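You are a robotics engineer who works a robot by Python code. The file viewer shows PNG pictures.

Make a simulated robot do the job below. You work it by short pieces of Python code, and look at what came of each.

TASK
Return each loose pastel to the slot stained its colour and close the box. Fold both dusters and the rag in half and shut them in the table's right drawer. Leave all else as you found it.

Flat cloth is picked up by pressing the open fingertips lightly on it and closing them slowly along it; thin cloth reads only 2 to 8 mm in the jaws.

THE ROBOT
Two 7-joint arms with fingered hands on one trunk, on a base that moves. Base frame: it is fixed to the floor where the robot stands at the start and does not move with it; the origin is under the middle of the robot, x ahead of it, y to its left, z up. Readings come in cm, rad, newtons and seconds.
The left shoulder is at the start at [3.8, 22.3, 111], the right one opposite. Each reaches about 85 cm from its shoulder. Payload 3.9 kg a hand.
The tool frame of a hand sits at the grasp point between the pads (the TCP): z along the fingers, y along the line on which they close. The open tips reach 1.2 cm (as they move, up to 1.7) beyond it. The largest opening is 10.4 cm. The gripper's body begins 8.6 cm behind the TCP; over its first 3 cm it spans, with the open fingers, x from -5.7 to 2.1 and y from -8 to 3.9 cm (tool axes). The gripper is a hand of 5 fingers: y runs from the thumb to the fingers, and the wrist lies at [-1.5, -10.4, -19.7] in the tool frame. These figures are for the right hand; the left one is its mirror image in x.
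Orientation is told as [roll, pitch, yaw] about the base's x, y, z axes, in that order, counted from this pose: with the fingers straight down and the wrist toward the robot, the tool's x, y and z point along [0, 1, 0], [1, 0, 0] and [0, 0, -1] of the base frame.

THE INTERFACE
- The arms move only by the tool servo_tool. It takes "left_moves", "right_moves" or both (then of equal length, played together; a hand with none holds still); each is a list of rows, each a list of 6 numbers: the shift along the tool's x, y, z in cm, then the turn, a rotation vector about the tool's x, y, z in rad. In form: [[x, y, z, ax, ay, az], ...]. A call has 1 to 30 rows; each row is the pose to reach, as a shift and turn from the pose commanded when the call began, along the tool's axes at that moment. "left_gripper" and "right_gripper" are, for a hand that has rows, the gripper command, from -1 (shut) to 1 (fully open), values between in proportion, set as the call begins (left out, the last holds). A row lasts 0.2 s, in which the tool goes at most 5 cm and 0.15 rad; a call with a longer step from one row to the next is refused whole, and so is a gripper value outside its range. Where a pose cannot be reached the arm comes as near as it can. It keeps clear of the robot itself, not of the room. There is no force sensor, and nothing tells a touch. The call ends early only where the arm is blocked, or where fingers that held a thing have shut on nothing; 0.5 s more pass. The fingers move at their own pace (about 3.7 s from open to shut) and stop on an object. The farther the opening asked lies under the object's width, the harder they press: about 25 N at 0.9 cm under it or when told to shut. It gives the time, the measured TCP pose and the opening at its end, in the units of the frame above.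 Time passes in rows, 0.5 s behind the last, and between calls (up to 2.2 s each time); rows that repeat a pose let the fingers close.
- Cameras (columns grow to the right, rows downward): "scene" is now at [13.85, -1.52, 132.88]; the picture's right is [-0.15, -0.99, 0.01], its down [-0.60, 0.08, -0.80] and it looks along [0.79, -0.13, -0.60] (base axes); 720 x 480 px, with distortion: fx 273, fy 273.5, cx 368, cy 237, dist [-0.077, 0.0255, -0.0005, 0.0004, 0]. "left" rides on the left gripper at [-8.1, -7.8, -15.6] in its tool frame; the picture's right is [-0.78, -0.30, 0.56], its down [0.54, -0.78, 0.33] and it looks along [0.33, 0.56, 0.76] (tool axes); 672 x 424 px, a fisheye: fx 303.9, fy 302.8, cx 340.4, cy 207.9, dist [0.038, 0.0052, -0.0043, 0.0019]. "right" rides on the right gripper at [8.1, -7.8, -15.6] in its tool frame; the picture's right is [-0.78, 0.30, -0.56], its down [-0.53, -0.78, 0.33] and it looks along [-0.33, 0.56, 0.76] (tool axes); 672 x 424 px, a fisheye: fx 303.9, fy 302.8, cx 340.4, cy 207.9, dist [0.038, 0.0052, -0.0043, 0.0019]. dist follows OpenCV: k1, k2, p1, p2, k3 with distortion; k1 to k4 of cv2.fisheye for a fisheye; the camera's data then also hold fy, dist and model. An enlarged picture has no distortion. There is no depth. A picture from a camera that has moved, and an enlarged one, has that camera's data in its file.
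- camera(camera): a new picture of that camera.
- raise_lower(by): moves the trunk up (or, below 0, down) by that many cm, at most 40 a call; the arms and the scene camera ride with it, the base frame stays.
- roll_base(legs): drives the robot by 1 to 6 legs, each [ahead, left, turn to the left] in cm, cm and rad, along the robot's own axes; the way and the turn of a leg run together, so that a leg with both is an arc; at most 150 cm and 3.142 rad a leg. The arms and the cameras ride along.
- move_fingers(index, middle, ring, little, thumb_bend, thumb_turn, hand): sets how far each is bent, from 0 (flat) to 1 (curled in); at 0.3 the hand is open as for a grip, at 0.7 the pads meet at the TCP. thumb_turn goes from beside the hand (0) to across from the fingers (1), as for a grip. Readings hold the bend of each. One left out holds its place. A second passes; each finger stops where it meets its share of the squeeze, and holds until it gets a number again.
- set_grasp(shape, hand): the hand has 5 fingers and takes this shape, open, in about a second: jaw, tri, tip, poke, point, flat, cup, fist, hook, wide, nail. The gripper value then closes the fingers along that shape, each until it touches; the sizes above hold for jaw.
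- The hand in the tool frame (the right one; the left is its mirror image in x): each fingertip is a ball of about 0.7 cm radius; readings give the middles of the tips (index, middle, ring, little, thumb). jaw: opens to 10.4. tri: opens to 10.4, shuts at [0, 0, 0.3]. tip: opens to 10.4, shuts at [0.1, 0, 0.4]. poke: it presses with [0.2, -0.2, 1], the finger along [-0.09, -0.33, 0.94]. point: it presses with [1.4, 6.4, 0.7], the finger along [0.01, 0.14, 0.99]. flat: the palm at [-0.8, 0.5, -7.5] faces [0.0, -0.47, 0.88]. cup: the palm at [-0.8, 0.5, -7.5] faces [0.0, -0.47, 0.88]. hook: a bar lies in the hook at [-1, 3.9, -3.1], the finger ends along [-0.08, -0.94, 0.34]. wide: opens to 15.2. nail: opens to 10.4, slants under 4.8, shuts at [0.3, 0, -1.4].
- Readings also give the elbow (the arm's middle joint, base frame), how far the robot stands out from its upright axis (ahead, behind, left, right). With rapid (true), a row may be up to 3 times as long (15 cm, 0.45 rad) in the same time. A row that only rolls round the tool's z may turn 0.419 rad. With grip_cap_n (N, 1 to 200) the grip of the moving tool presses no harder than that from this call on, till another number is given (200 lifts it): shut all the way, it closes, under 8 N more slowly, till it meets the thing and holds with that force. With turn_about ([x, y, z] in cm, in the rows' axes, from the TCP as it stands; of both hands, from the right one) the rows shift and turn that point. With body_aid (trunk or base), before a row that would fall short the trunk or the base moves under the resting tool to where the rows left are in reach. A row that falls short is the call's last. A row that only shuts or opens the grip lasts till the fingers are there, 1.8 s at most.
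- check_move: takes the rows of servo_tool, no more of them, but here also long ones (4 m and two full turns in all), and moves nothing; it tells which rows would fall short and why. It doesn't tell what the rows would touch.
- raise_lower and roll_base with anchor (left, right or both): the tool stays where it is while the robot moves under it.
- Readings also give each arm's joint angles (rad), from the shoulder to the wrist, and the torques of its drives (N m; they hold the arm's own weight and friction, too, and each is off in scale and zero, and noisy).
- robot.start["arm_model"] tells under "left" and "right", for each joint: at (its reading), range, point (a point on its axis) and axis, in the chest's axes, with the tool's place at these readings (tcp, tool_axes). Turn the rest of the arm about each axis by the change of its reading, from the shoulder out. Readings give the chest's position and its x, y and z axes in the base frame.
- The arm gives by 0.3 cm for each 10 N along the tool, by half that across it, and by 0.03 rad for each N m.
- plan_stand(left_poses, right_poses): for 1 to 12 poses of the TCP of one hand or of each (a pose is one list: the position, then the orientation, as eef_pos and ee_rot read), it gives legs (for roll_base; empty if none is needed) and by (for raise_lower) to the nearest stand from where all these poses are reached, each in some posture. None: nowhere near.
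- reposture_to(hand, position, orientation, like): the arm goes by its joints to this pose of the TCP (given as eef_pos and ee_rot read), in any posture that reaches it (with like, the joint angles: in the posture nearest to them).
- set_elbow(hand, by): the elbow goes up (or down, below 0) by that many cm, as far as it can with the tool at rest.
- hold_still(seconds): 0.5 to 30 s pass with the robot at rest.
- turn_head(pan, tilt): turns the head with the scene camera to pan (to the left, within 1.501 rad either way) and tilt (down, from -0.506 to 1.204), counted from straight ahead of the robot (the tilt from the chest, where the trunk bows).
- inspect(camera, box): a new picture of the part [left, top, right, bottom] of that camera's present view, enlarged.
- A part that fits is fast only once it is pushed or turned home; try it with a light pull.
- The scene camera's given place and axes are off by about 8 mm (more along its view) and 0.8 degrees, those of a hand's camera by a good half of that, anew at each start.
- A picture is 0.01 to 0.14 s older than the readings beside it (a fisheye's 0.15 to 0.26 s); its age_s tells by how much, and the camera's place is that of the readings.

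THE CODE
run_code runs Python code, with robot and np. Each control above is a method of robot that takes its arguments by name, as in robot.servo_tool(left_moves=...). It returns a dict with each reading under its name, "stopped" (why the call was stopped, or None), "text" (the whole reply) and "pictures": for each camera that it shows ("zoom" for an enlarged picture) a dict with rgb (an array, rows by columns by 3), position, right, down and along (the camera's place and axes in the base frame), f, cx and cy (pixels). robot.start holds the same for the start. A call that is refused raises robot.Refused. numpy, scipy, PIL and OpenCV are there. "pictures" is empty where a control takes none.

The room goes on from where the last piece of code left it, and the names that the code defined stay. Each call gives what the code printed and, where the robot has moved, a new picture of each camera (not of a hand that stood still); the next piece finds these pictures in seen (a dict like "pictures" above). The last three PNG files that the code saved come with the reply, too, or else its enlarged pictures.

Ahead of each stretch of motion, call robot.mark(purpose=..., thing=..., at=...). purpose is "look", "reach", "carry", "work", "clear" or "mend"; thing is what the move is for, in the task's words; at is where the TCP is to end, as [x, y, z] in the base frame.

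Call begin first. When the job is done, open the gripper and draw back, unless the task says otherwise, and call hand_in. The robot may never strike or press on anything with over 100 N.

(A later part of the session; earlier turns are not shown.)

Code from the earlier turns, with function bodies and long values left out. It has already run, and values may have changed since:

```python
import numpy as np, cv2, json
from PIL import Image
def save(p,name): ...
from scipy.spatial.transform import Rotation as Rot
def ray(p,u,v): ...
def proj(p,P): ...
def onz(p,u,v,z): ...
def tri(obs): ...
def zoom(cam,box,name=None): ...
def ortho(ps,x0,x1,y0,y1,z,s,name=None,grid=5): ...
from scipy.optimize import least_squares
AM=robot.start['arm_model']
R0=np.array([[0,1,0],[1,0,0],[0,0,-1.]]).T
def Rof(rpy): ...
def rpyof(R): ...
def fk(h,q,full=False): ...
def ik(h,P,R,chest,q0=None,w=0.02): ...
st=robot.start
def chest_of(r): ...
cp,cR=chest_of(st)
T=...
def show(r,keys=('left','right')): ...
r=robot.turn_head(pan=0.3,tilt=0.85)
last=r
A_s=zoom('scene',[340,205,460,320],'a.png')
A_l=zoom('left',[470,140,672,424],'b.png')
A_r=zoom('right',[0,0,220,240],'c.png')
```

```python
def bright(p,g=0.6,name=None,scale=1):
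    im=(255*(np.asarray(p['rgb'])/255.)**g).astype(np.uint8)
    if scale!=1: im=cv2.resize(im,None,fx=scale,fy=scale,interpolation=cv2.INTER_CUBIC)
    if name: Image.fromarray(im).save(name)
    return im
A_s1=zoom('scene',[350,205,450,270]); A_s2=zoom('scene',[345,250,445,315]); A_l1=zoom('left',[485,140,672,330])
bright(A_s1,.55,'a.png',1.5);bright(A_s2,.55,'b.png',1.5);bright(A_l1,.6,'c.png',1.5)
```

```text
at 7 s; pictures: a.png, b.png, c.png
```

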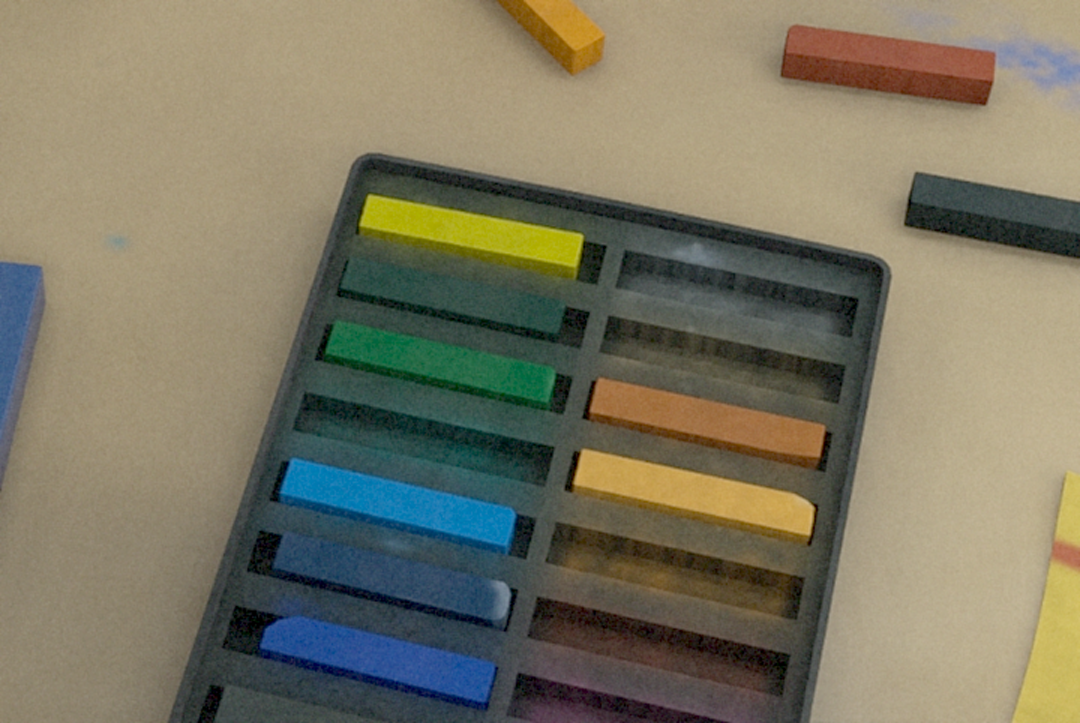

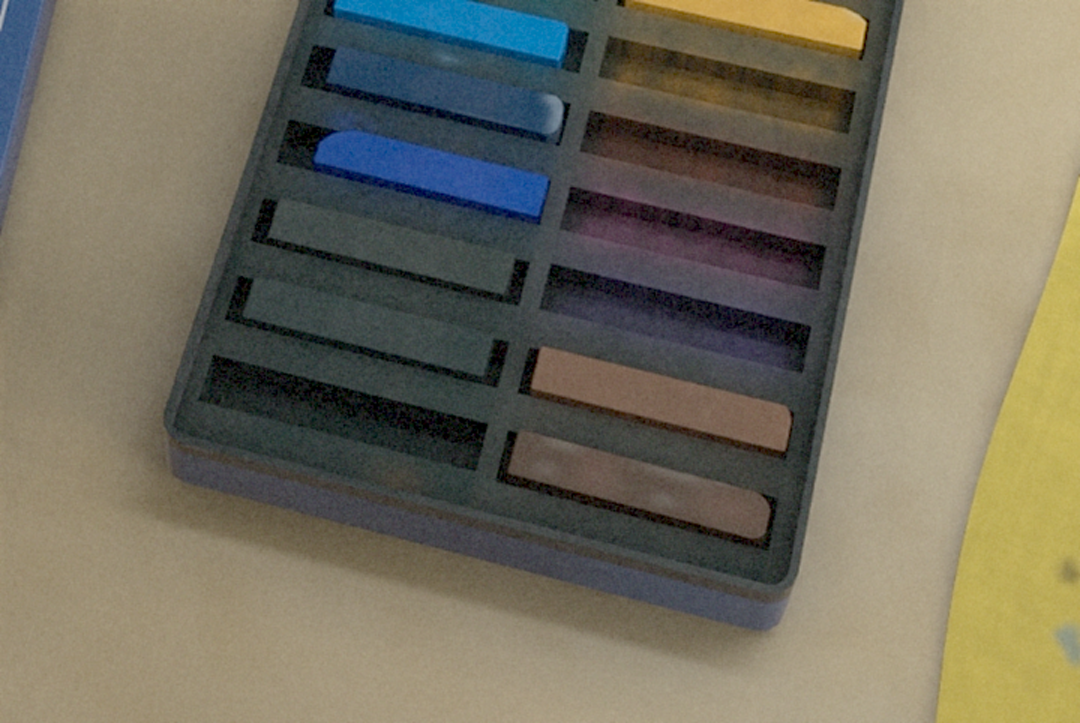

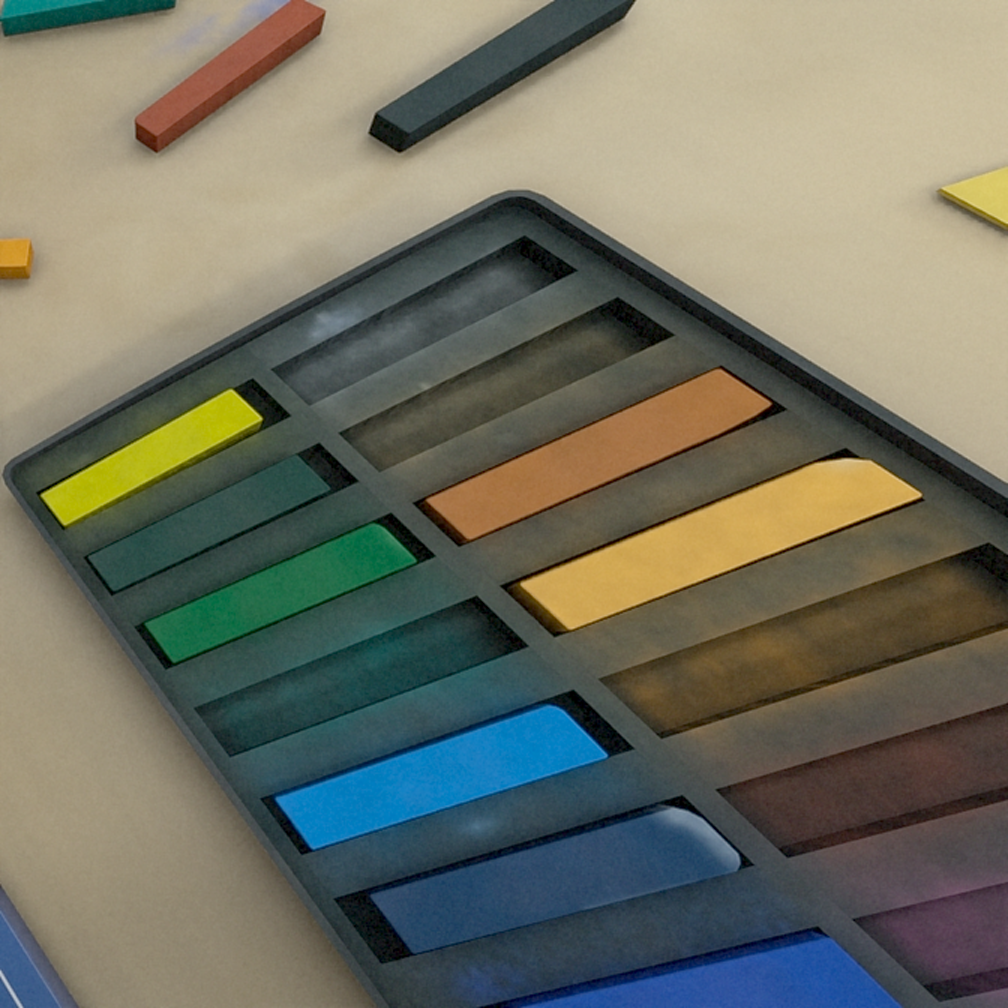

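```python
import time
FULL=dict(seen)
def zoom_at(cam,P,half,name=None,full=None):
    p=(full or FULL)[cam]; P=np.array(P,float)
    d=P-p['position']; d/=np.linalg.norm(d)
    a=np.cross(d,p['down']);a/=np.linalg.norm(a);b=np.cross(d,a)
    uv=proj(p,[P+half*a,P-half*a,P+half*b,P-half*b]); H,W=p['rgb'].shape[:2]
    c=proj(p,P)[0]; hw=max(np.abs(uv-c).max(),20)
    hx=hw*(1.5 if cam=='scene' else 1)
    box=[int(max(0,c[0]-hx)),int(max(0,c[1]-hw)),int(min(W,c[0]+hx)),int(min(H,c[1]+hw))]
    z=zoom(cam,box,name); z['cam']=cam; return z
def tag(p,cam): p['cam']=cam; return p
t0=time.time()
setA={'scene':[tag(FULL['scene'],'scene')],'left':[tag(FULL['left'],'left')],'right':[tag(FULL['right'],'right')]}
for P in [(116,80,77),(122,62,77),(138,62,75),(116,43,75),(156,52,75),(116,22,75),(132,88,75)]:
    setA['scene'].append(zoom_at('scene',P,12))
for P in [(122,80,77),(126,62,77),(138,62,75),(155,52,75),(132,92,75)]:
    setA['left'].append(zoom_at('left',P,9))
for P in [(118,62,77),(128,62,77),(138,58,75),(121,43,75),(110,43,75),(155,52,75),(110,26,75)]:
    setA['right'].append(zoom_at('right',P,9))
print(time.time()-t0,[[round(p['f']) for p in v] for v in setA.values()])
for c in setA: ortho(setA[c],100,170,10,105,75,10,c+'.png',0)
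```

```text
17.837913036346436 [[273, 1195, 1219, 1413, 987, 1493, 728, 1429], [304, 690, 258, 652, 931, 927], [304, 308, 553, 977, 938, 572, 1560, 951]]
at 7 s; pictures: scene.png, left.png, right.png
```

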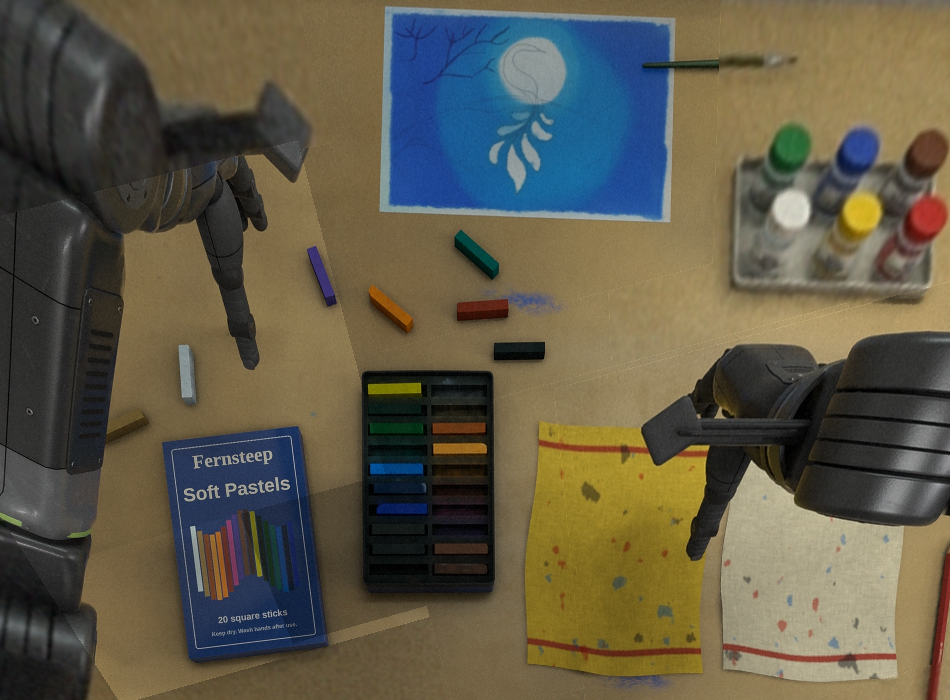

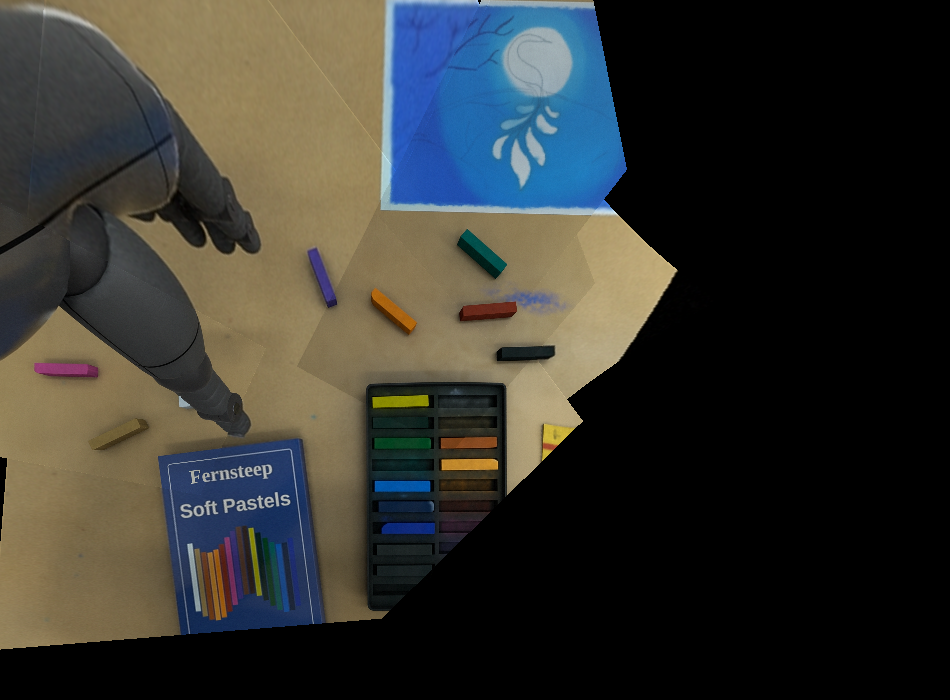

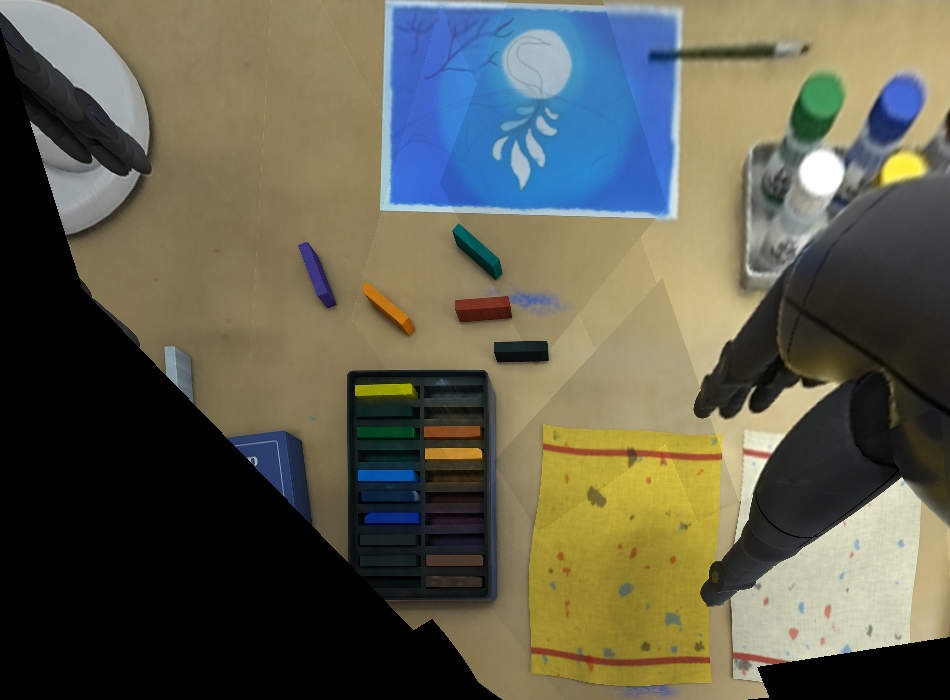

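```python
CAL={c:np.zeros(6) for c in('scene','left','right')}
def axes(p):
    M=np.stack([p['right'],p['down'],p['along']],1); U,_,V=np.linalg.svd(M); return U@V
def cor(p,cal=None):
    c=(cal or CAL)[p['cam']]; M=axes(p); q=dict(p)
    q['position']=p['position']+M@c[:3]; M2=M@Rot.from_rotvec(c[3:]).as_matrix()
    q['right'],q['down'],q['along']=M2.T; return q
def corr(ps): return [cor(p) for p in sorted(ps,key=lambda p:p['f'] if p.get('model') is None else 0)]
def camdir(p,P):   # direction in the camera's own axes of world point P (p corrected)
    d=axes(p).T@(np.array(P)-p['position']); return d/np.linalg.norm(d)
REG={'pic':(147,170,36,68,75.0),'yel':(102,129,33,53,75.2),'whi':(101,128,13,33,75.2),'lid':(104,127,72,89,77.0),'dot':(126.5,130.5,71.5,76,75.0),'smu':(138.5,142,48,53.5,75.0)}
def gray(o):
    g=o.astype(np.float32)@np.array([.5,.3,.2],np.float32); return g
def matchreg(ref,oth,reg,s=20,half=18,srch=22,pts=None,thr=.85):
    x0,x1,y0,y1,z=reg; m=2.5; x0-=m;x1+=m;y0-=m;y1+=m
    a=ortho(corr(ref),x0,x1,y0,y1,z,s,None,0); b=ortho(corr(oth),x0,x1,y0,y1,z,s,None,0)
    ga,gb=[cv2.GaussianBlur(gray(i),(0,0),1.2) for i in(a,b)]
    mask=np.zeros(ga.shape,np.uint8); k=int(m*s); mask[k:-k,k:-k]=255
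    c=cv2.goodFeaturesToTrack(ga,60,0.03,20,mask=mask,blockSize=11); out=[]
    if c is None: return out
    for u,v in c[:,0].astype(int):
        t=ga[v-half:v+half+1,u-half:u+half+1]; W=gb[v-half-srch:v+half+srch+1,u-half-srch:u+half+srch+1]
        if t.std()<3 or t.min()<3: continue
        R=cv2.matchTemplate(W,t,cv2.TM_CCOEFF_NORMED); j,i=np.unravel_index(R.argmax(),R.shape)
        if R[j,i]<thr or not(0<i<2*srch and 0<j<2*srch): continue
        if W[j:j+2*half+1,i:i+2*half+1].min()<3: continue
        Hs=np.array([[R[j,i+1]-2*R[j,i]+R[j,i-1],(R[j+1,i+1]-R[j+1,i-1]-R[j-1,i+1]+R[j-1,i-1])/4],[0,R[j+1,i]-2*R[j,i]+R[j-1,i]]]);Hs[1,0]=Hs[0,1]
        if np.linalg.eigvalsh(-Hs)[0]<0.003: continue
        d=-np.linalg.solve(Hs,[(R[j,i+1]-R[j,i-1])/2,(R[j+1,i]-R[j-1,i])/2])
        ub,vb=u+i-srch+d[0],v+j-srch+d[1]
        out.append((np.array([x1-(v+.5)/s,y1-(u+.5)/s,z]),np.array([x1-(vb+.5)/s,y1-(ub+.5)/s,z])))
    return out
MATCH=[]
def addmatches(ref,oth,regs=None,**k):
    for n in (regs or REG):
        ms=matchreg(ref,oth,REG[n],**k)
        if ms:
            D=np.array([b-a for a,b in ms]); md=np.median(D,0); ms=[m for m,d in zip(ms,D) if np.linalg.norm(d-md)<.6]
            print(ref[0]['cam'],oth[0]['cam'],n,len(ms),md[:2])
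        pa={k:v for k,v in ref[0].items() if k!='rgb'};pb={k:v for k,v in oth[0].items() if k!='rgb'}
        for a,b in ms: MATCH.append((n,pa,camdir(cor(pa),a),pb,camdir(cor(pb),b)))
addmatches(setA['scene'],setA['left']);addmatches(setA['scene'],setA['right']);addmatches(setA['left'],setA['right'])
def unpack(x): return {'scene':x[:6],'left':x[6:12],'right':x[12:18]}
def prep():
    global MA
    MA=[np.array(v) for v in zip(*[(axes(pa),pa['position'],da,['scene','left','right'].index(pa['cam']),axes(pb),pb['position'],db,['scene','left','right'].index(pb['cam'])) for n,pa,da,pb,db in MATCH])]
def tri_all(x):
    C=x[:18].reshape(3,6); Rs=Rot.from_rotvec(C[:,3:]).as_matrix()
    Ma,Pa,da,ia,Mb,Pb,db,ib=MA
    oa=Pa+np.einsum('nij,nj->ni',Ma,C[ia,:3]); ob=Pb+np.einsum('nij,nj->ni',Mb,C[ib,:3])
    ua=np.einsum('nij,njk,nk->ni',Ma,Rs[ia],da); ub=np.einsum('nij,njk,nk->ni',Mb,Rs[ib],db)
    n=np.cross(ua,ub); nn=np.linalg.norm(n,axis=1); w=ob-oa
    e=(w*n).sum(1)/nn; ta=(np.cross(w,ub)*n).sum(1)/nn**2; tb=(np.cross(w,ua)*n).sum(1)/nn**2
    return (oa+ua*ta[:,None]+ob+ub*tb[:,None])/2,e,nn
def BA(extra=None):
    global ZT,ZL
    prep(); names=np.array([m[0] for m in MATCH]); flat=np.isin(names,['pic','dot','smu']); lid=names=='lid'; cl=np.isin(names,['yel','whi'])
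    sig=np.r_[.5,.5,.8,[.012]*3,[.3]*3,[.007]*3,[.3]*3,[.007]*3]
    def f(x):
        P,e,nn=tri_all(x)
        r=[e/.03,((P[:,2]-x[18])*nn)[flat]/.04,((P[:,2]-x[19])*nn)[lid]/.04,((P[:,2]-x[18]-.2)*nn)[cl]/.15]
        r=np.concatenate(r); r=np.sign(r)*np.sqrt(2*(np.sqrt(1+r*r)-1))
        return np.r_[r*.5,x[:18]/sig,extra(x) if extra else []]
    s=least_squares(f,np.r_[np.concatenate(list(CAL.values())),75,77],x_scale=np.r_[sig,1,1])
    P,e,nn=tri_all(s.x); CAL.update(unpack(s.x.copy())); ZT,ZL=s.x[18:20]
    cov=np.sqrt(np.diag(np.linalg.inv(s.jac.T@s.jac)))
    for i,c in enumerate(CAL): print(c,CAL[c][:3],np.degrees(CAL[c][3:]),'+-',cov[6*i:6*i+3],np.degrees(cov[6*i+3:6*i+6]))
    print('ZT',ZT,'ZL',ZL,cov[18:],'n',len(e),'med e',np.median(abs(e)))
    for n in REG:
        if (names==n).any(): print(n,(names==n).sum(),np.median(P[names==n,2]).round(2),P[names==n,2].std().round(2),np.median(abs(e[names==n])).round(3))
BA()
```

```text
scene left pic 26 [ 0.64 -0.43]
scene left yel 1 [-0.15 -0.31]
scene left lid 29 [ 0.02 -0.08]
scene left dot 2 [-0.28 -0.04]
scene left smu 9 [ 0.09 -0.42]
scene right pic 28 [ 0.52 -0.44]
scene right yel 32 [-0.59 -0.63]
scene right whi 5 [-0.78 -0.98]
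scene right lid 1 [-0.5  -0.39]
scene right dot 1 [-0.42  0.02]
scene right smu 11 [ 0.   -0.44]
left right pic 15 [-0.14  0.02]
left right lid 1 [-0.51 -0.39]
left right dot 2 [-0.13  0.07]
left right smu 5 [-0.09 -0.03]
scene [-0.3   0.32 -0.74] [ 0.01  0.34 -0.28] +- [0.26 0.24 0.51] [0.16 0.19 0.22]
left [ 0.16 -0.11 -0.2 ] [-0.33  0.11  0.18] +- [0.23 0.21 0.24] [0.17 0.19 0.22]
right [-0.14 -0.26  0.17] [-0.01 -0.04 -0.03] +- [0.22 0.24 0.21] [0.16 0.16 0.21]
ZT 75.34961962501977 ZL 76.77437502171577 [0.39 0.37] n 168 med e 0.007575824420523739
pic 69 75.34 0.05 0.006
yel 33 75.45 0.06 0.006
whi 5 75.49 0.07 0.006
lid 31 76.78 0.03 0.008
dot 5 75.35 0.03 0.016
smu 25 75.37 0.07 0.01
at 7 s; pictures: none, as the robot has not moved
```

```python
from scipy.ndimage import map_coordinates, gaussian_filter
def Rz(t): return Rot.from_rotvec([0,0,t]).as_matrix()
def cuboid_edges(c,R,dims,cam,sil=True):
    h=np.array(dims)/2; o=R.T@(cam-c); E=[]
    for ax in range(3):
        a,b=[i for i in range(3) if i!=ax]
        for sa in(-1,1):
            for sb in(-1,1):
                va=sa*o[a]>h[a]; vb=sb*o[b]>h[b]
                if (va!=vb) or (not sil and va and vb): E.append((ax,a,b,sa,sb))
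    return E
def cub_seg(c,R,dims,e):
    ax,a,b,sa,sb=e;h=np.array(dims)/2;p=np.zeros(3);p[a]=sa*h[a];p[b]=sb*h[b];q=p.copy();p[ax]=-h[ax];q[ax]=h[ax]
    return c+R@p,c+R@q
def prepimg(p,sg=1.0,g=.7):
    k=('_im',sg,g)
    if k not in p: p[k]=cv2.GaussianBlur((255*(np.asarray(p['rgb'])/255.)**g).astype(np.float32),(0,0),sg)
    return p[k]
def edgefit(x0,segf,pics,sig,ranges=(.35,.2,.1,.07),step=.25,ming=2.,verbose=False,trim=.1,sg=1.0):
    # segf(x,p,ref)-> list of (P,Q); ref: params that decide visibility
    x=np.array(x0,float); x0=x.copy(); sig=np.array(sig,float)
    for rg in ranges:
        obs=[];ref=x.copy()
        for p in pics:
            im=prepimg(p,sg);H,W=im.shape[:2]; segs=segf(x,p,ref); rec=[]
            for si,(P,Q) in enumerate(segs):
                L=np.linalg.norm(Q-P); ts=np.linspace(trim,1-trim,max(2,int(L/step)))
                X=P+ts[:,None]*(Q-P); uv=proj(p,X); t=proj(p,X+.01*(Q-P)/L)-uv; t/=np.linalg.norm(t,axis=1)[:,None]; n=np.c_[-t[:,1],t[:,0]]
                dd=X-p['position']; 
                if (dd@p['along']).min()<1: continue
                sc=np.linalg.norm(proj(p,X+.01*np.cross(dd/np.linalg.norm(dd,axis=1)[:,None],(Q-P)/L)/np.maximum(np.linalg.norm(np.cross(dd/np.linalg.norm(dd,axis=1)[:,None],(Q-P)/L),axis=1),1e-3)[:,None])-uv,axis=1)*100
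                r=max(2.,rg*sc.mean()); ss=np.arange(-r,r+.01,.5)
                U=uv[:,None,:]+ss[None,:,None]*n[:,None,:]
                ok=(U[...,0].min(1)>2)&(U[...,0].max(1)<W-3)&(U[...,1].min(1)>2)&(U[...,1].max(1)<H-3)
                if not ok.any(): continue
                V=sum(np.stack([map_coordinates(im[...,k],[U[...,1]+o*t[:,1:2],U[...,0]+o*t[:,0:1]],order=1,mode='nearest') for k in range(3)],-1) for o in(-3,-1.5,0,1.5,3))/5
                G=np.linalg.norm(V[:,2:]-V[:,:-2],axis=2); j=G.argmax(1)
                for i in np.where(ok)[0]:
                    jj=j[i]
                    if 0<jj<G.shape[1]-1 and G[i,jj]>ming:
                        d=(G[i,jj-1]-G[i,jj+1])/(2*(G[i,jj-1]-2*G[i,jj]+G[i,jj+1])-1e-9)
                        rec.append((si,ts[i],*(uv[i]+(ss[jj+1]+.5*d)*n[i]),*n[i],sc[i]))
            obs.append(np.array(rec).reshape(-1,7))
        def f(y,raw=False):
            out=[]
            for p,o in zip(pics,obs):
                if not len(o): out.append(np.zeros(0)); continue
                S=np.array(segf(y,p,ref))[o[:,0].astype(int)]; X=S[:,0]+o[:,1:2]*(S[:,1]-S[:,0])
                out.append(((proj(p,X)-o[:,2:4])*o[:,4:6]).sum(1)/o[:,6])
            if raw: return out
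            r=np.concatenate(out)/(rg/4); r=np.sign(r)*np.sqrt(np.log1p(r*r))
            return np.r_[r,(y-x0)/sig]
        x=least_squares(f,x,x_scale=np.minimum(sig,.2)).x
    res=f(x,True)
    if verbose: print('  n',[len(r) for r in res],'med',[round(float(np.median(abs(r))),3) if len(r) else None for r in res])
    return x
def overlay(pics,segsf,name,size=330,g=.65,cols=4):
    tiles=[]
    for p in pics:
        segs=segsf(p); pts=proj(p,np.array(segs).reshape(-1,3)); c=(pts.min(0)+pts.max(0))/2; hw=(pts.max(0)-pts.min(0)).max()*.62+4
        k=size/(2*hw); M=np.array([[k,0,size/2-k*c[0]],[0,k,size/2-k*c[1]]])
        im=cv2.warpAffine(bright(p,g),M,(size,size),flags=cv2.INTER_CUBIC)
        for P,Q in segs:
            uv=proj(p,np.linspace(P,Q,8))*k+M[:,2]
            cv2.polylines(im,[(uv*16).astype(np.int32)],False,(0,255,255),1,cv2.LINE_AA,4)
        tiles.append(im)
    if name is None: return tiles
    sheet(tiles,name,cols)
def sheet(tiles,name,cols=4):
    while len(tiles)%cols: tiles=tiles+[np.zeros_like(tiles[0])]
    Image.fromarray(np.vstack([np.hstack(tiles[i:i+cols]) for i in range(0,len(tiles),cols)])).save(name)
def past_seg(x,p,ref=None):   # x,y,theta,L,w ; lying on the table
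    ref=x if ref is None else ref
    g=lambda y:(np.array([y[0],y[1],ZT+y[4]/2]),Rz(y[2]),(y[3],y[4],y[4]))
    return [cub_seg(*g(x),e) for e in cuboid_edges(*g(ref),p['position'])]
ortho(corr(setA['left']),122,150,46,104,ZT+1,22,'a.png',2)
ortho(corr(setA['scene']),106,136,52,72,ZT+1.4,36,'b.png',2)
```

```text
at 7 s; pictures: a.png, b.png
```

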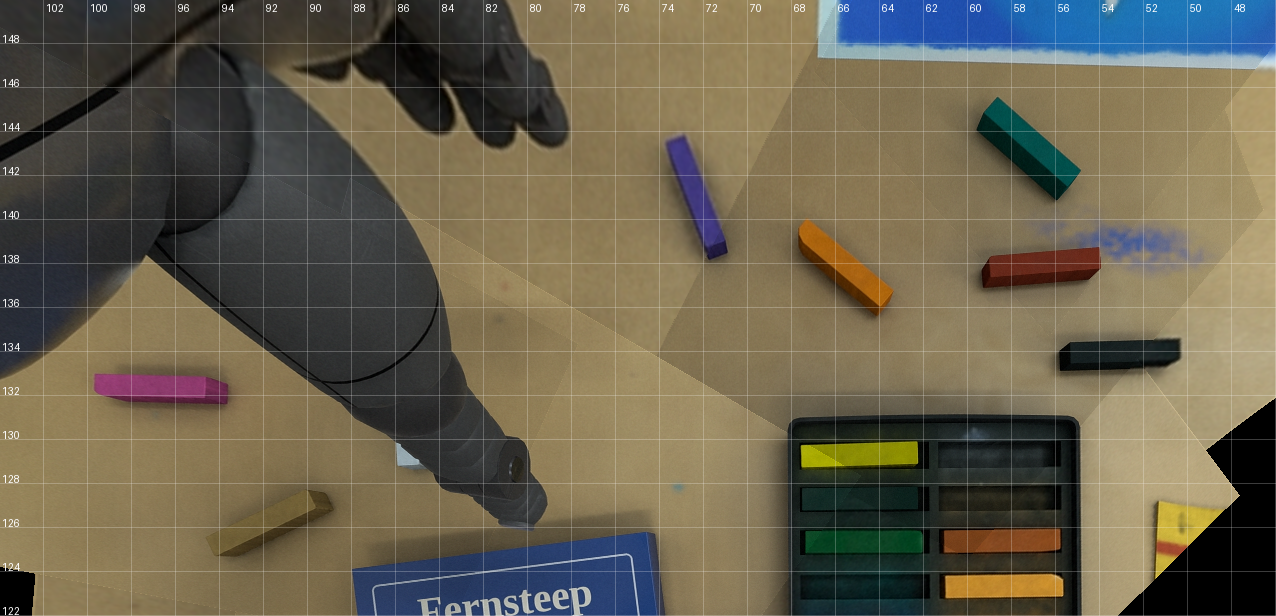

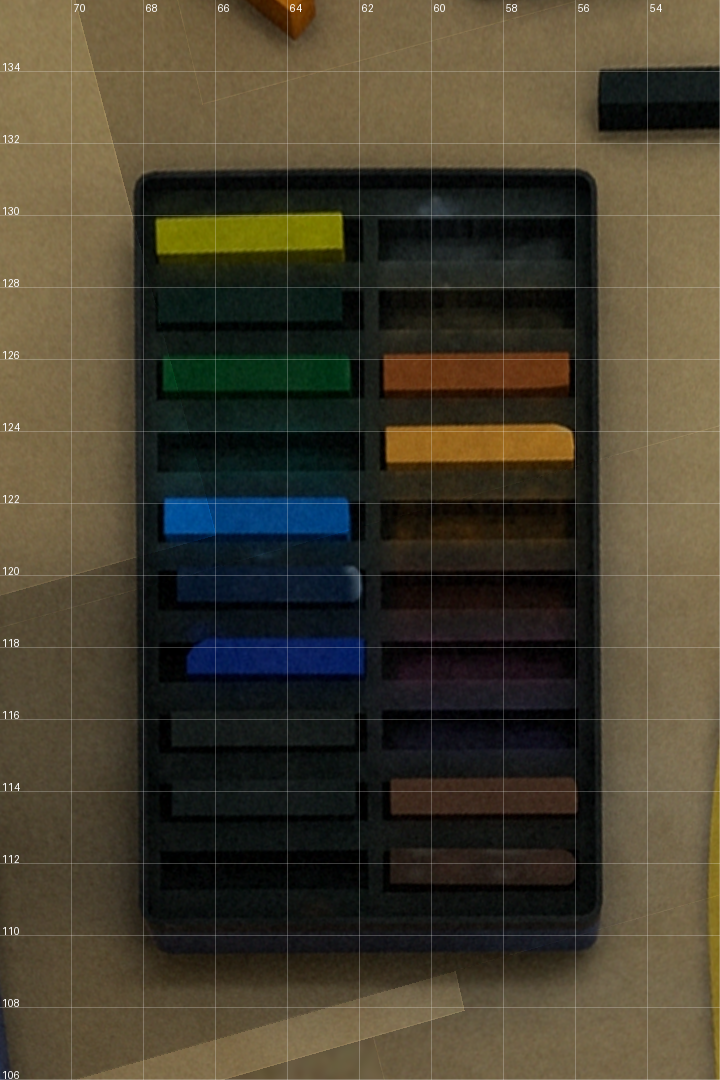

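```python
PG={'violet':[141.3,72.5,.35],'orange':[138.1,65.5,.80],'teal':[143.5,57.1,.84],'red':[138.0,56.5,1.64],'black':[133.95,53.0,1.6],'white':[131.3,85.6,.03],'ochre':[126.2,91.9,2.05],'magenta':[132.4,97.0,1.55]}
VIS={'violet':'slr','orange':'slr','teal':'slr','red':'slr','black':'slr','white':'s','ochre':'l','magenta':'l'}
cn={'s':'scene','l':'left','r':'right'}
PP={};PZ={};tiles=[]
for n,g in PG.items():
    PZ[n]=[zoom_at(cn[c],[g[0],g[1],76],4.5) for c in VIS[n]]
    ps=[cor(p) for p in PZ[n]]
    x=edgefit(g+[5.0,1.0],past_seg,ps,[1,1,.3,.5,.1],ranges=(.45,.25,.12,.07),verbose=True); PP[n]=x; print(n,x.round(3).tolist())
    tiles+=overlay(ps,lambda p:past_seg(x,p),None,size=250)
sheet(tiles,'a.png',6)
```

```text
n [32, 48, 24] med [0.009, 0.002, 0.007]
violet [141.346, 72.37, 0.365, 5.165, 0.92]
  n [25, 48, 40] med [0.023, 0.009, 0.013]
orange [138.36, 65.504, 0.878, 5.239, 0.668]
  n [52, 52, 52] med [0.003, 0.007, 0.005]
teal [143.611, 57.036, 0.848, 5.076, 0.95]
  n [52, 52, 52] med [0.01, 0.013, 0.003]
red [138.106, 56.449, 1.653, 5.071, 0.958]
  n [52, 52, 52] med [0.01, 0.011, 0.001]
black [134.048, 52.793, 1.597, 5.033, 0.952]
  n [52] med [0.002]
white [131.461, 85.686, 0.069, 5.104, 0.956]
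  n [52] med [0.009]
ochre [126.222, 92.177, 2.012, 5.1, 0.967]
  n [50] med [0.002]
magenta [132.638, 97.366, 1.544, 5.32, 0.76]
at 7 s; pictures: a.png
```

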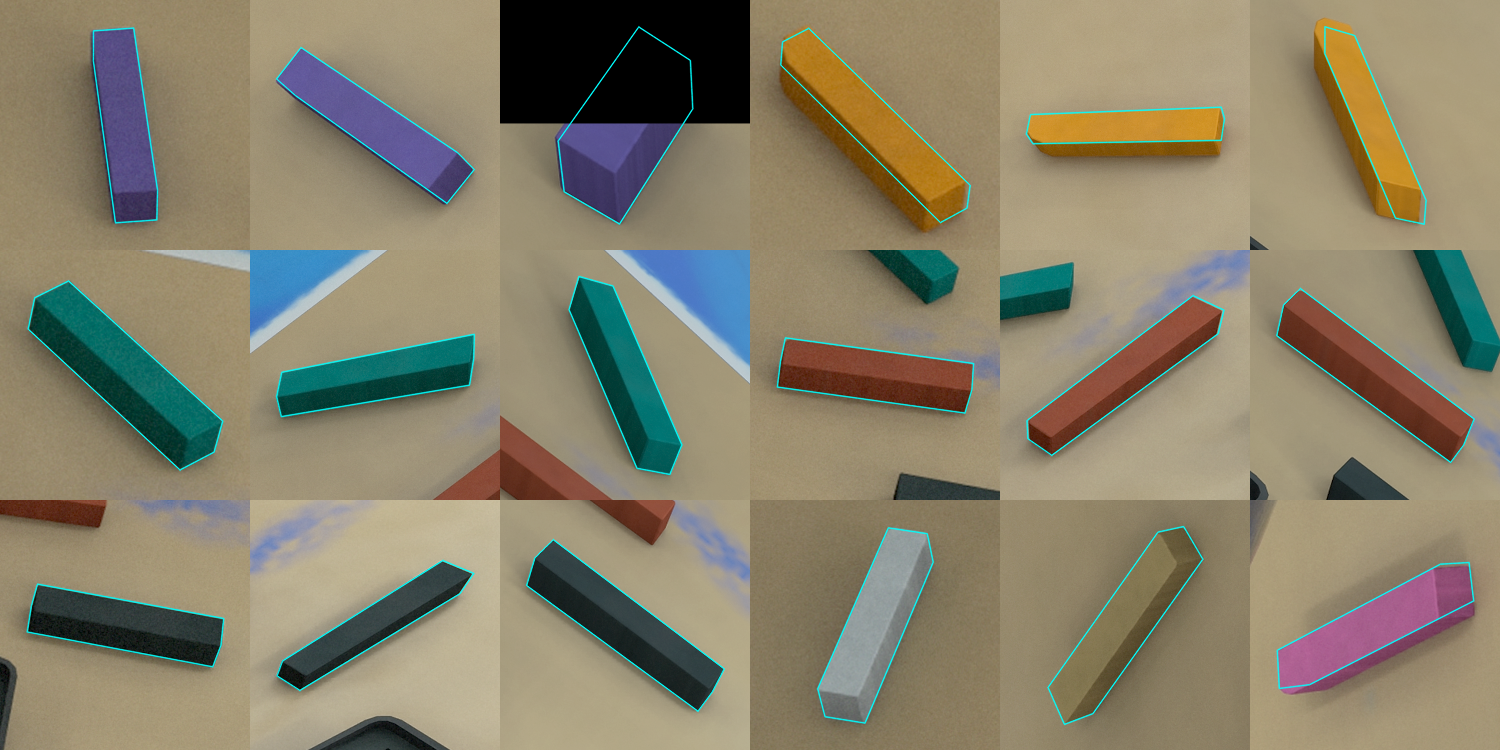

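```python
tiles=[]
for n,g in {'violet':[141.34,72.4,.365],'orange':[138.15,65.55,.87],'magenta':[132.45,97.25,1.544]}.items():
    ps=[cor(p) for p in PZ[n]]
    x=edgefit(g+[5.07,.955],past_seg,ps,[1,1,.3,.03,.002],ranges=(.15,.1,.07),verbose=True); PP[n]=x; print(n,x.round(3).tolist())
    tiles+=overlay(ps,lambda p:past_seg(x,p),None,size=250)
sheet(tiles,'a.png',6)
# slot grid: x,y,theta,z,pitch,w,l,dy
EMPTY=[(-1,0),(-1,1),(-1,4),(-1,5),(-1,6),(-1,7),(1,3),(1,9)]
def slot_c(x,c,i): return np.array([x[0],x[1],x[3]])+Rz(x[2])@np.array([(4.5-i)*x[4],c*x[7],0])
def slot_seg(x,p=None,ref=None,which=None):
    S=[];R=Rz(x[2])
    for c,i in which or EMPTY:
        o=slot_c(x,c,i);k=[o+R@np.array([a*x[5]/2,b*x[6]/2,0]) for a,b in[(1,1),(1,-1),(-1,-1),(-1,1)]]
        S+=[(k[j],k[(j+1)%4]) for j in range(4)]
    return S
BZ=[zoom_at('scene',[126,61.5,76.7],6),zoom_at('scene',[116,61.5,76.7],6),zoom_at('left',[127,61.5,76.7],6),zoom_at('right',[126,61.5,76.7],6),zoom_at('right',[117,60,76.7],6)]+[setA['left'][2]]
ps=[cor(p) for p in BZ]
SG=edgefit([120.6,61.68,.01,76.6,1.965,1.2,5.5,3.0],slot_seg,ps,[1,1,.1,.5,.1,.2,.3,.2],ranges=(.25,.15,.1,.07),verbose=True,ming=1.5,sg=1.5);print(SG.round(3).tolist())
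overlay(ps,lambda p:slot_seg(SG),'b.png',size=560,cols=3,g=.5)
```

```text
n [52, 52, 24] med [0.011, 0.005, 0.001]
violet [141.319, 72.388, 0.367, 5.122, 0.958]
  n [49, 49, 48] med [0.005, 0.008, 0.009]
orange [138.085, 65.635, 0.878, 5.134, 0.955]
  n [50] med [0.004]
magenta [132.467, 97.232, 1.545, 5.063, 0.956]
  n [228, 244, 223, 287, 369, 313] med [0.017, 0.009, 0.009, 0.006, 0.012, 0.01]
[120.466, 61.637, 0.008, 76.896, 1.938, 1.096, 5.45, 2.929]
at 7 s; pictures: a.png, b.png
```

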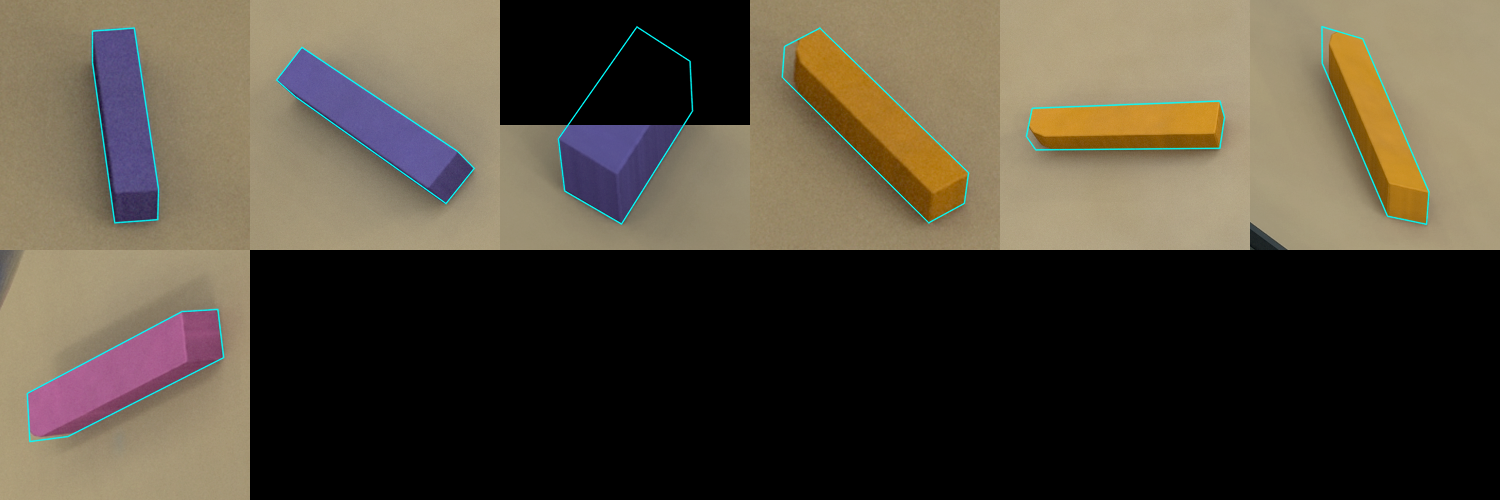

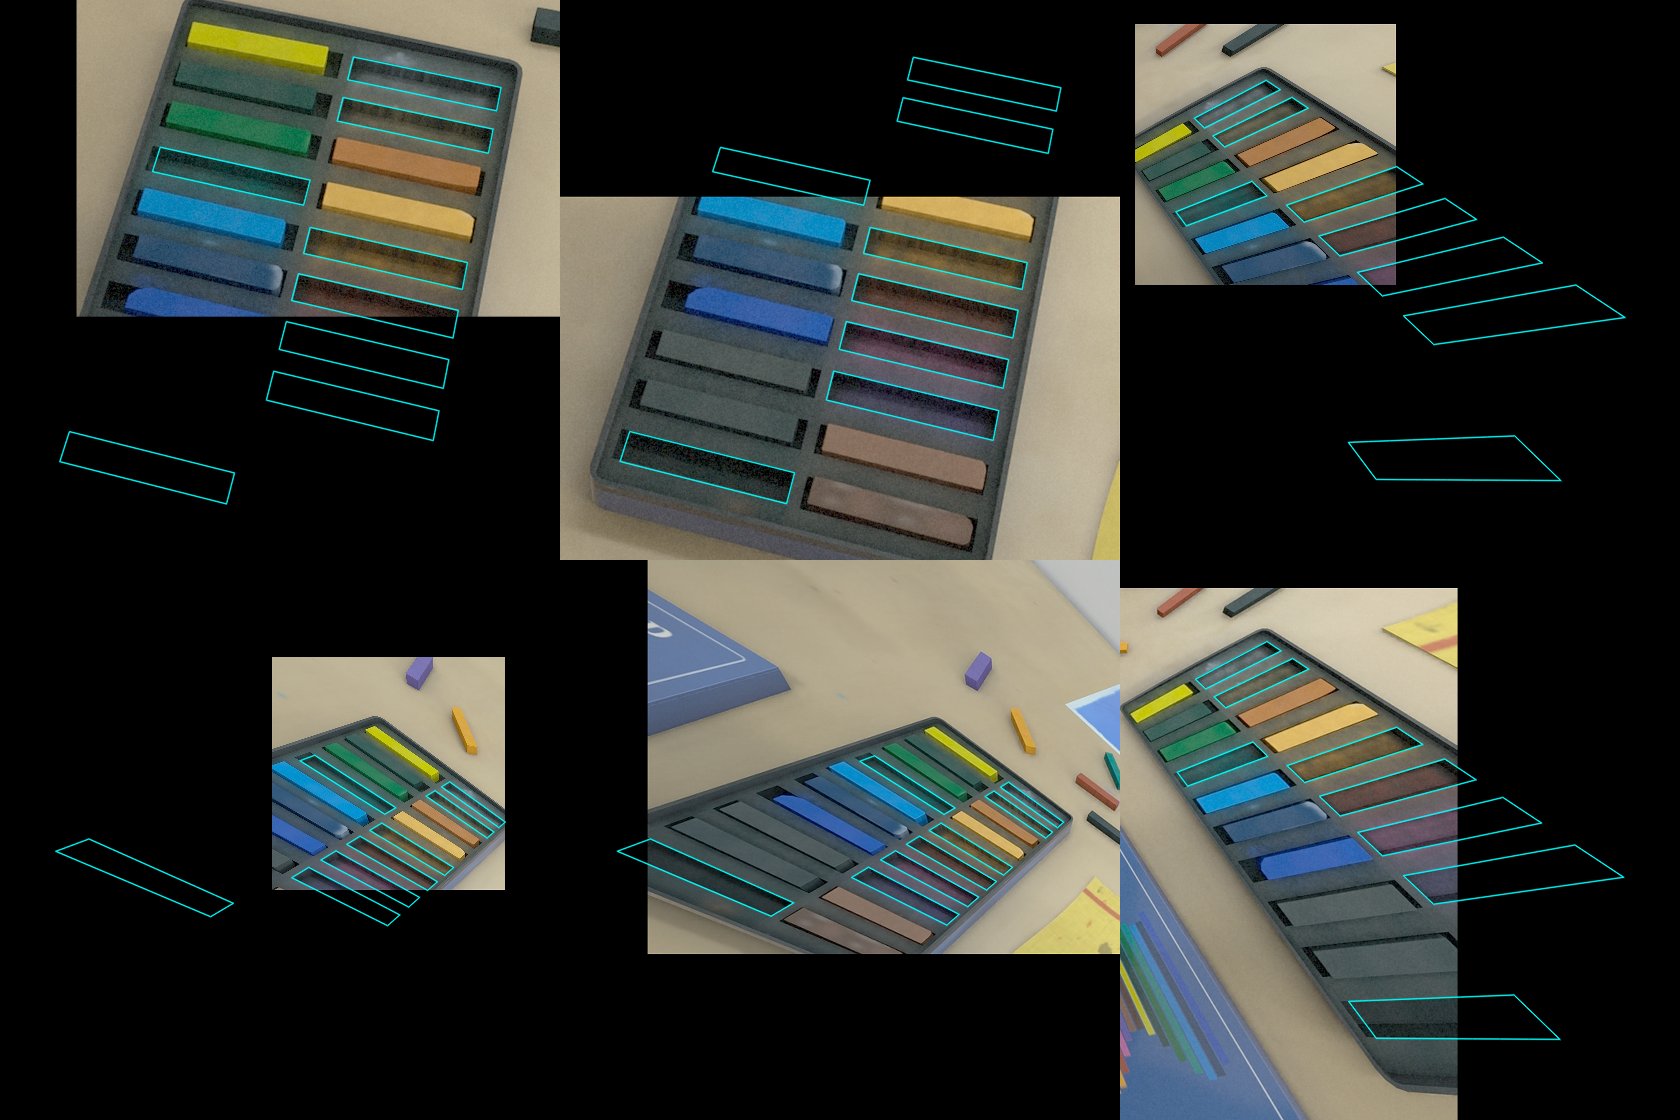

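```python
def pose(r,h): return np.array(r[h+'_eef_pos'],float),Rof(r[h+'_ee_rot'])
def tips(r,h):
    P,R=pose(r,h); return P+np.array(r[h+'_fingertips'])@R.T
def ball_seg(c,p,rad=.7,n=14):
    d=c-p['position'];d/=np.linalg.norm(d);a=np.cross(d,[0,0,1.]);a/=np.linalg.norm(a);b=np.cross(d,a)
    k=[c+rad*(np.cos(t)*a+np.sin(t)*b) for t in np.linspace(0,2*np.pi,n+1)]
    return list(zip(k[:-1],k[1:]))
tl=tips(last,'left');tr=tips(last,'right');tiles=[]
print(last['left_fingertips'])
for c,cams in [(tl[4],'sl'),(tl[0],'sl'),(tr[4],'sr'),(tr[0],'r')]:
    for k in cams:
        p=cor(zoom_at(cn[k],c,3))
        tiles+=overlay([p],lambda p:ball_seg(c,p)+[(c+d,c+d*1.01) for d in 1.3*np.r_[np.eye(3),-np.eye(3)]],None,size=350,g=.5)
sheet(tiles,'a.png',4)
```

```text
[[-0.56, 5.77, 0.38], [1.1, 5.92, 0.46], [2.79, 5.96, 0.04], [4.33, 5.68, -1.84], [-0.02, -5.9, 0.12]]
at 7 s; pictures: a.png
```

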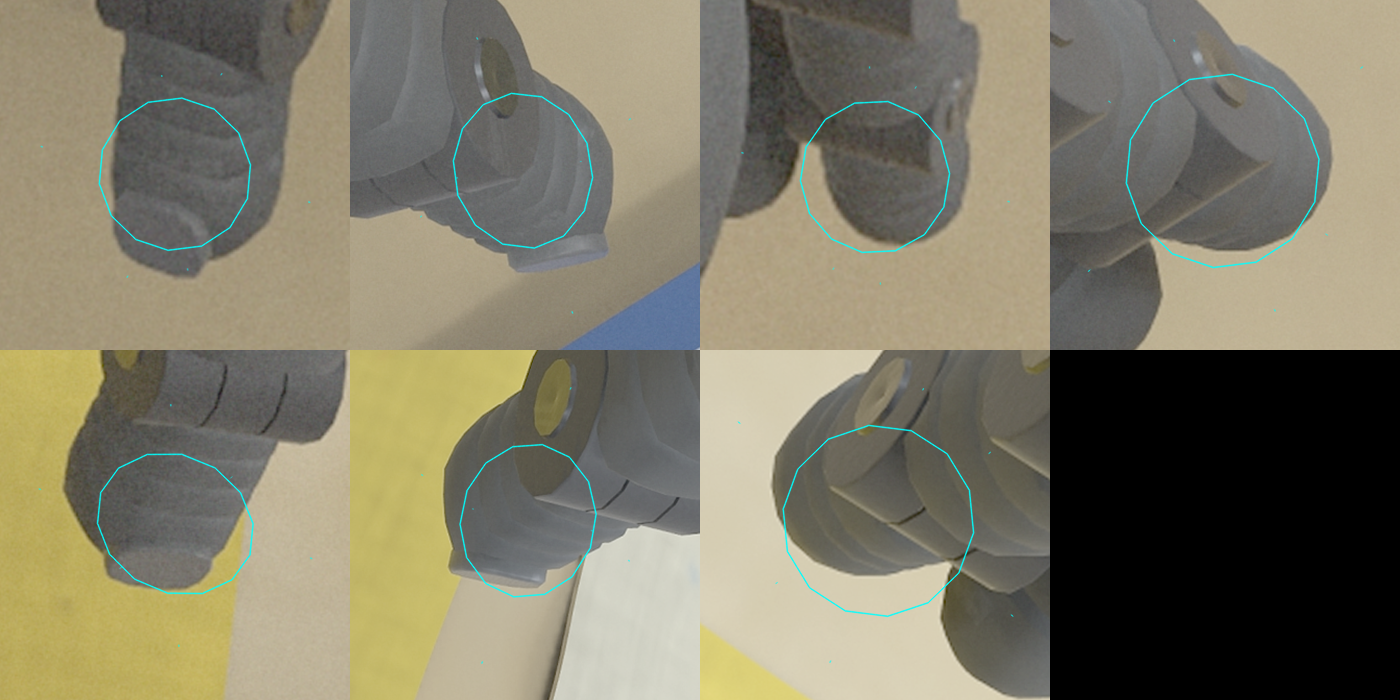

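```python
from scipy.interpolate import CubicSpline, PchipInterpolator
CMD={h:pose(last,h) for h in('left','right')}
def path(P0,Ra,wps,vmax=3.6,wmax=.12,n=None,ease=True):
    # wps: list of (P,R); smooth path, eased in time
    Ps=np.array([P0]+[w[0] for w in wps],float); rv=[np.zeros(3)]+[Rot.from_matrix(w[1]@Ra.T).as_rotvec() for w in wps]; rv=np.array(rv)
    d=np.maximum(np.linalg.norm(np.diff(Ps,axis=0),axis=1)/vmax,np.linalg.norm(np.diff(rv,axis=0),axis=1)/wmax); d=np.maximum(d,1e-3)**.8
    s=np.r_[0,np.cumsum(d)]/d.sum(); F=PchipInterpolator(s,np.c_[Ps,rv])
    def gen(N):
        t=np.arange(0,N+1)/N
        if ease: t=.35*t+.65*(1-np.cos(np.pi*t))/2
        return F(t)
    N=n or 1
    while not n:
        Y=gen(N)
        if np.linalg.norm(np.diff(Y[:,:3],axis=0),axis=1).max()<=vmax+1e-6 and np.linalg.norm(np.diff(Y[:,3:],axis=0),axis=1).max()<=wmax+1e-6: break
        N+=1
    return [(y[:3],Rot.from_rotvec(y[3:]).as_matrix()@Ra) for y in gen(N)[1:]]
def rows(h,ps):
    P0,Ra=CMD[h]
    return [[float(v) for v in np.r_[Ra.T@(P-P0),Rot.from_matrix(Ra.T@R).as_rotvec()]] for P,R in ps]
def gval(o,mx=10.4): return float(np.clip(2*o/mx-1,-1,1))
def play(left=None,right=None,lg=None,rg=None,quiet=False,**kw):
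    global last
    a={}
    if left is not None: a['left_moves']=rows('left',left)
    if right is not None: a['right_moves']=rows('right',right)
    if lg is not None: a['left_gripper']=lg
    if rg is not None: a['right_gripper']=rg
    r=robot.servo_tool(**a,**kw); last=r
    for h,ps in(('left',left),('right',right)):
        if ps is not None:
            CMD[h]=(np.array(ps[-1][0]),ps[-1][1]); P,R=pose(r,h)
            if not quiet: print(h,'at',P,'rpy',np.round(r[h+'_ee_rot'],3).tolist(),'err',P-CMD[h][0],np.round(Rot.from_matrix(R@CMD[h][1].T).as_rotvec(),3).tolist(),'open',r[h+'_opening'],'elb',r[h+'_elbow'],'t',r['time'])
            if r['stopped']: CMD[h]=(P,R)
    if r['stopped']: print('STOPPED',r['stopped'])
    return r
def go(h,wps,g=None,hold=0,vmax=3.6,wmax=.12,n=None,**kw):
    ps=path(*CMD[h],[(np.array(P,float),Rof([0,0,R]) if np.isscalar(R) else R) for P,R in wps],vmax,wmax,n); ps+=[ps[-1]]*hold
    return play(**{h:ps,h[0]+'g':g},**kw)
def chk(h,wps):
    ps=path(*CMD[h],[(np.array(P,float),Rof([0,0,R]) if np.isscalar(R) else R) for P,R in wps])
    return robot.check_move(**{h+'_moves':rows(h,ps)})['text']
def refresh(cams=('scene','left','right')):
    for c in cams: FULL[c]=tag(robot.camera(camera=c)['pictures'][c],c)
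x=PP['teal']; tgt=[x[0],x[1],79.0]; yw=x[2]-np.pi/2
print(chk('left',[(tgt,yw),([x[0],x[1],74.5],yw)]))
robot.mark(purpose='reach',thing='teal pastel',at=[x[0],x[1],75.])
r=robot.set_grasp(shape='nail',hand='left'); print(r['left_fingertips'],r['left_opening'])
r=go('left',[([140,64,83],yw*.6),(tgt,yw)],g=gval(2.1),n=13)
print(r['left_fingertips'],r['left_bend'],r['chest position'],r['right_eef_pos'])
```

```text
every row is in reach
left fingertips at the last pose, as now bent (base frame): [[147.5, 52.8, 74.3], [148.7, 54.0, 74.2], [149.9, 55.2, 74.6], [150.7, 56.5, 76.5], [139.1, 61.0, 74.4]]
[[0.05, 5.71, 0.24], [0.9, -0.35, -4.2], [2.52, -0.65, -5.13], [3.61, -0.97, -5.63], [-0.02, -5.9, 0.12]] 9.79
left at [143.57  57.08  79.08] rpy [0.002, -0.003, -0.723] err [-0.04  0.04  0.08] [-0.0, -0.004, -0.0] open 2.11 elb [108.8, 77.2, 95.9] t 11.7
[[-0.17, 1.79, -1.41], [0.9, -0.36, -4.65], [2.52, -0.7, -5.5], [3.61, -0.73, -6.22], [-0.19, -1.84, -1.48]] [0.72, 0.93, 0.95, 0.97, 0.5, 1.0] [75.58, 55.53, 111.29] [115.72, 38.44, 84.64]
at 12 s; pictures: scene, left
```

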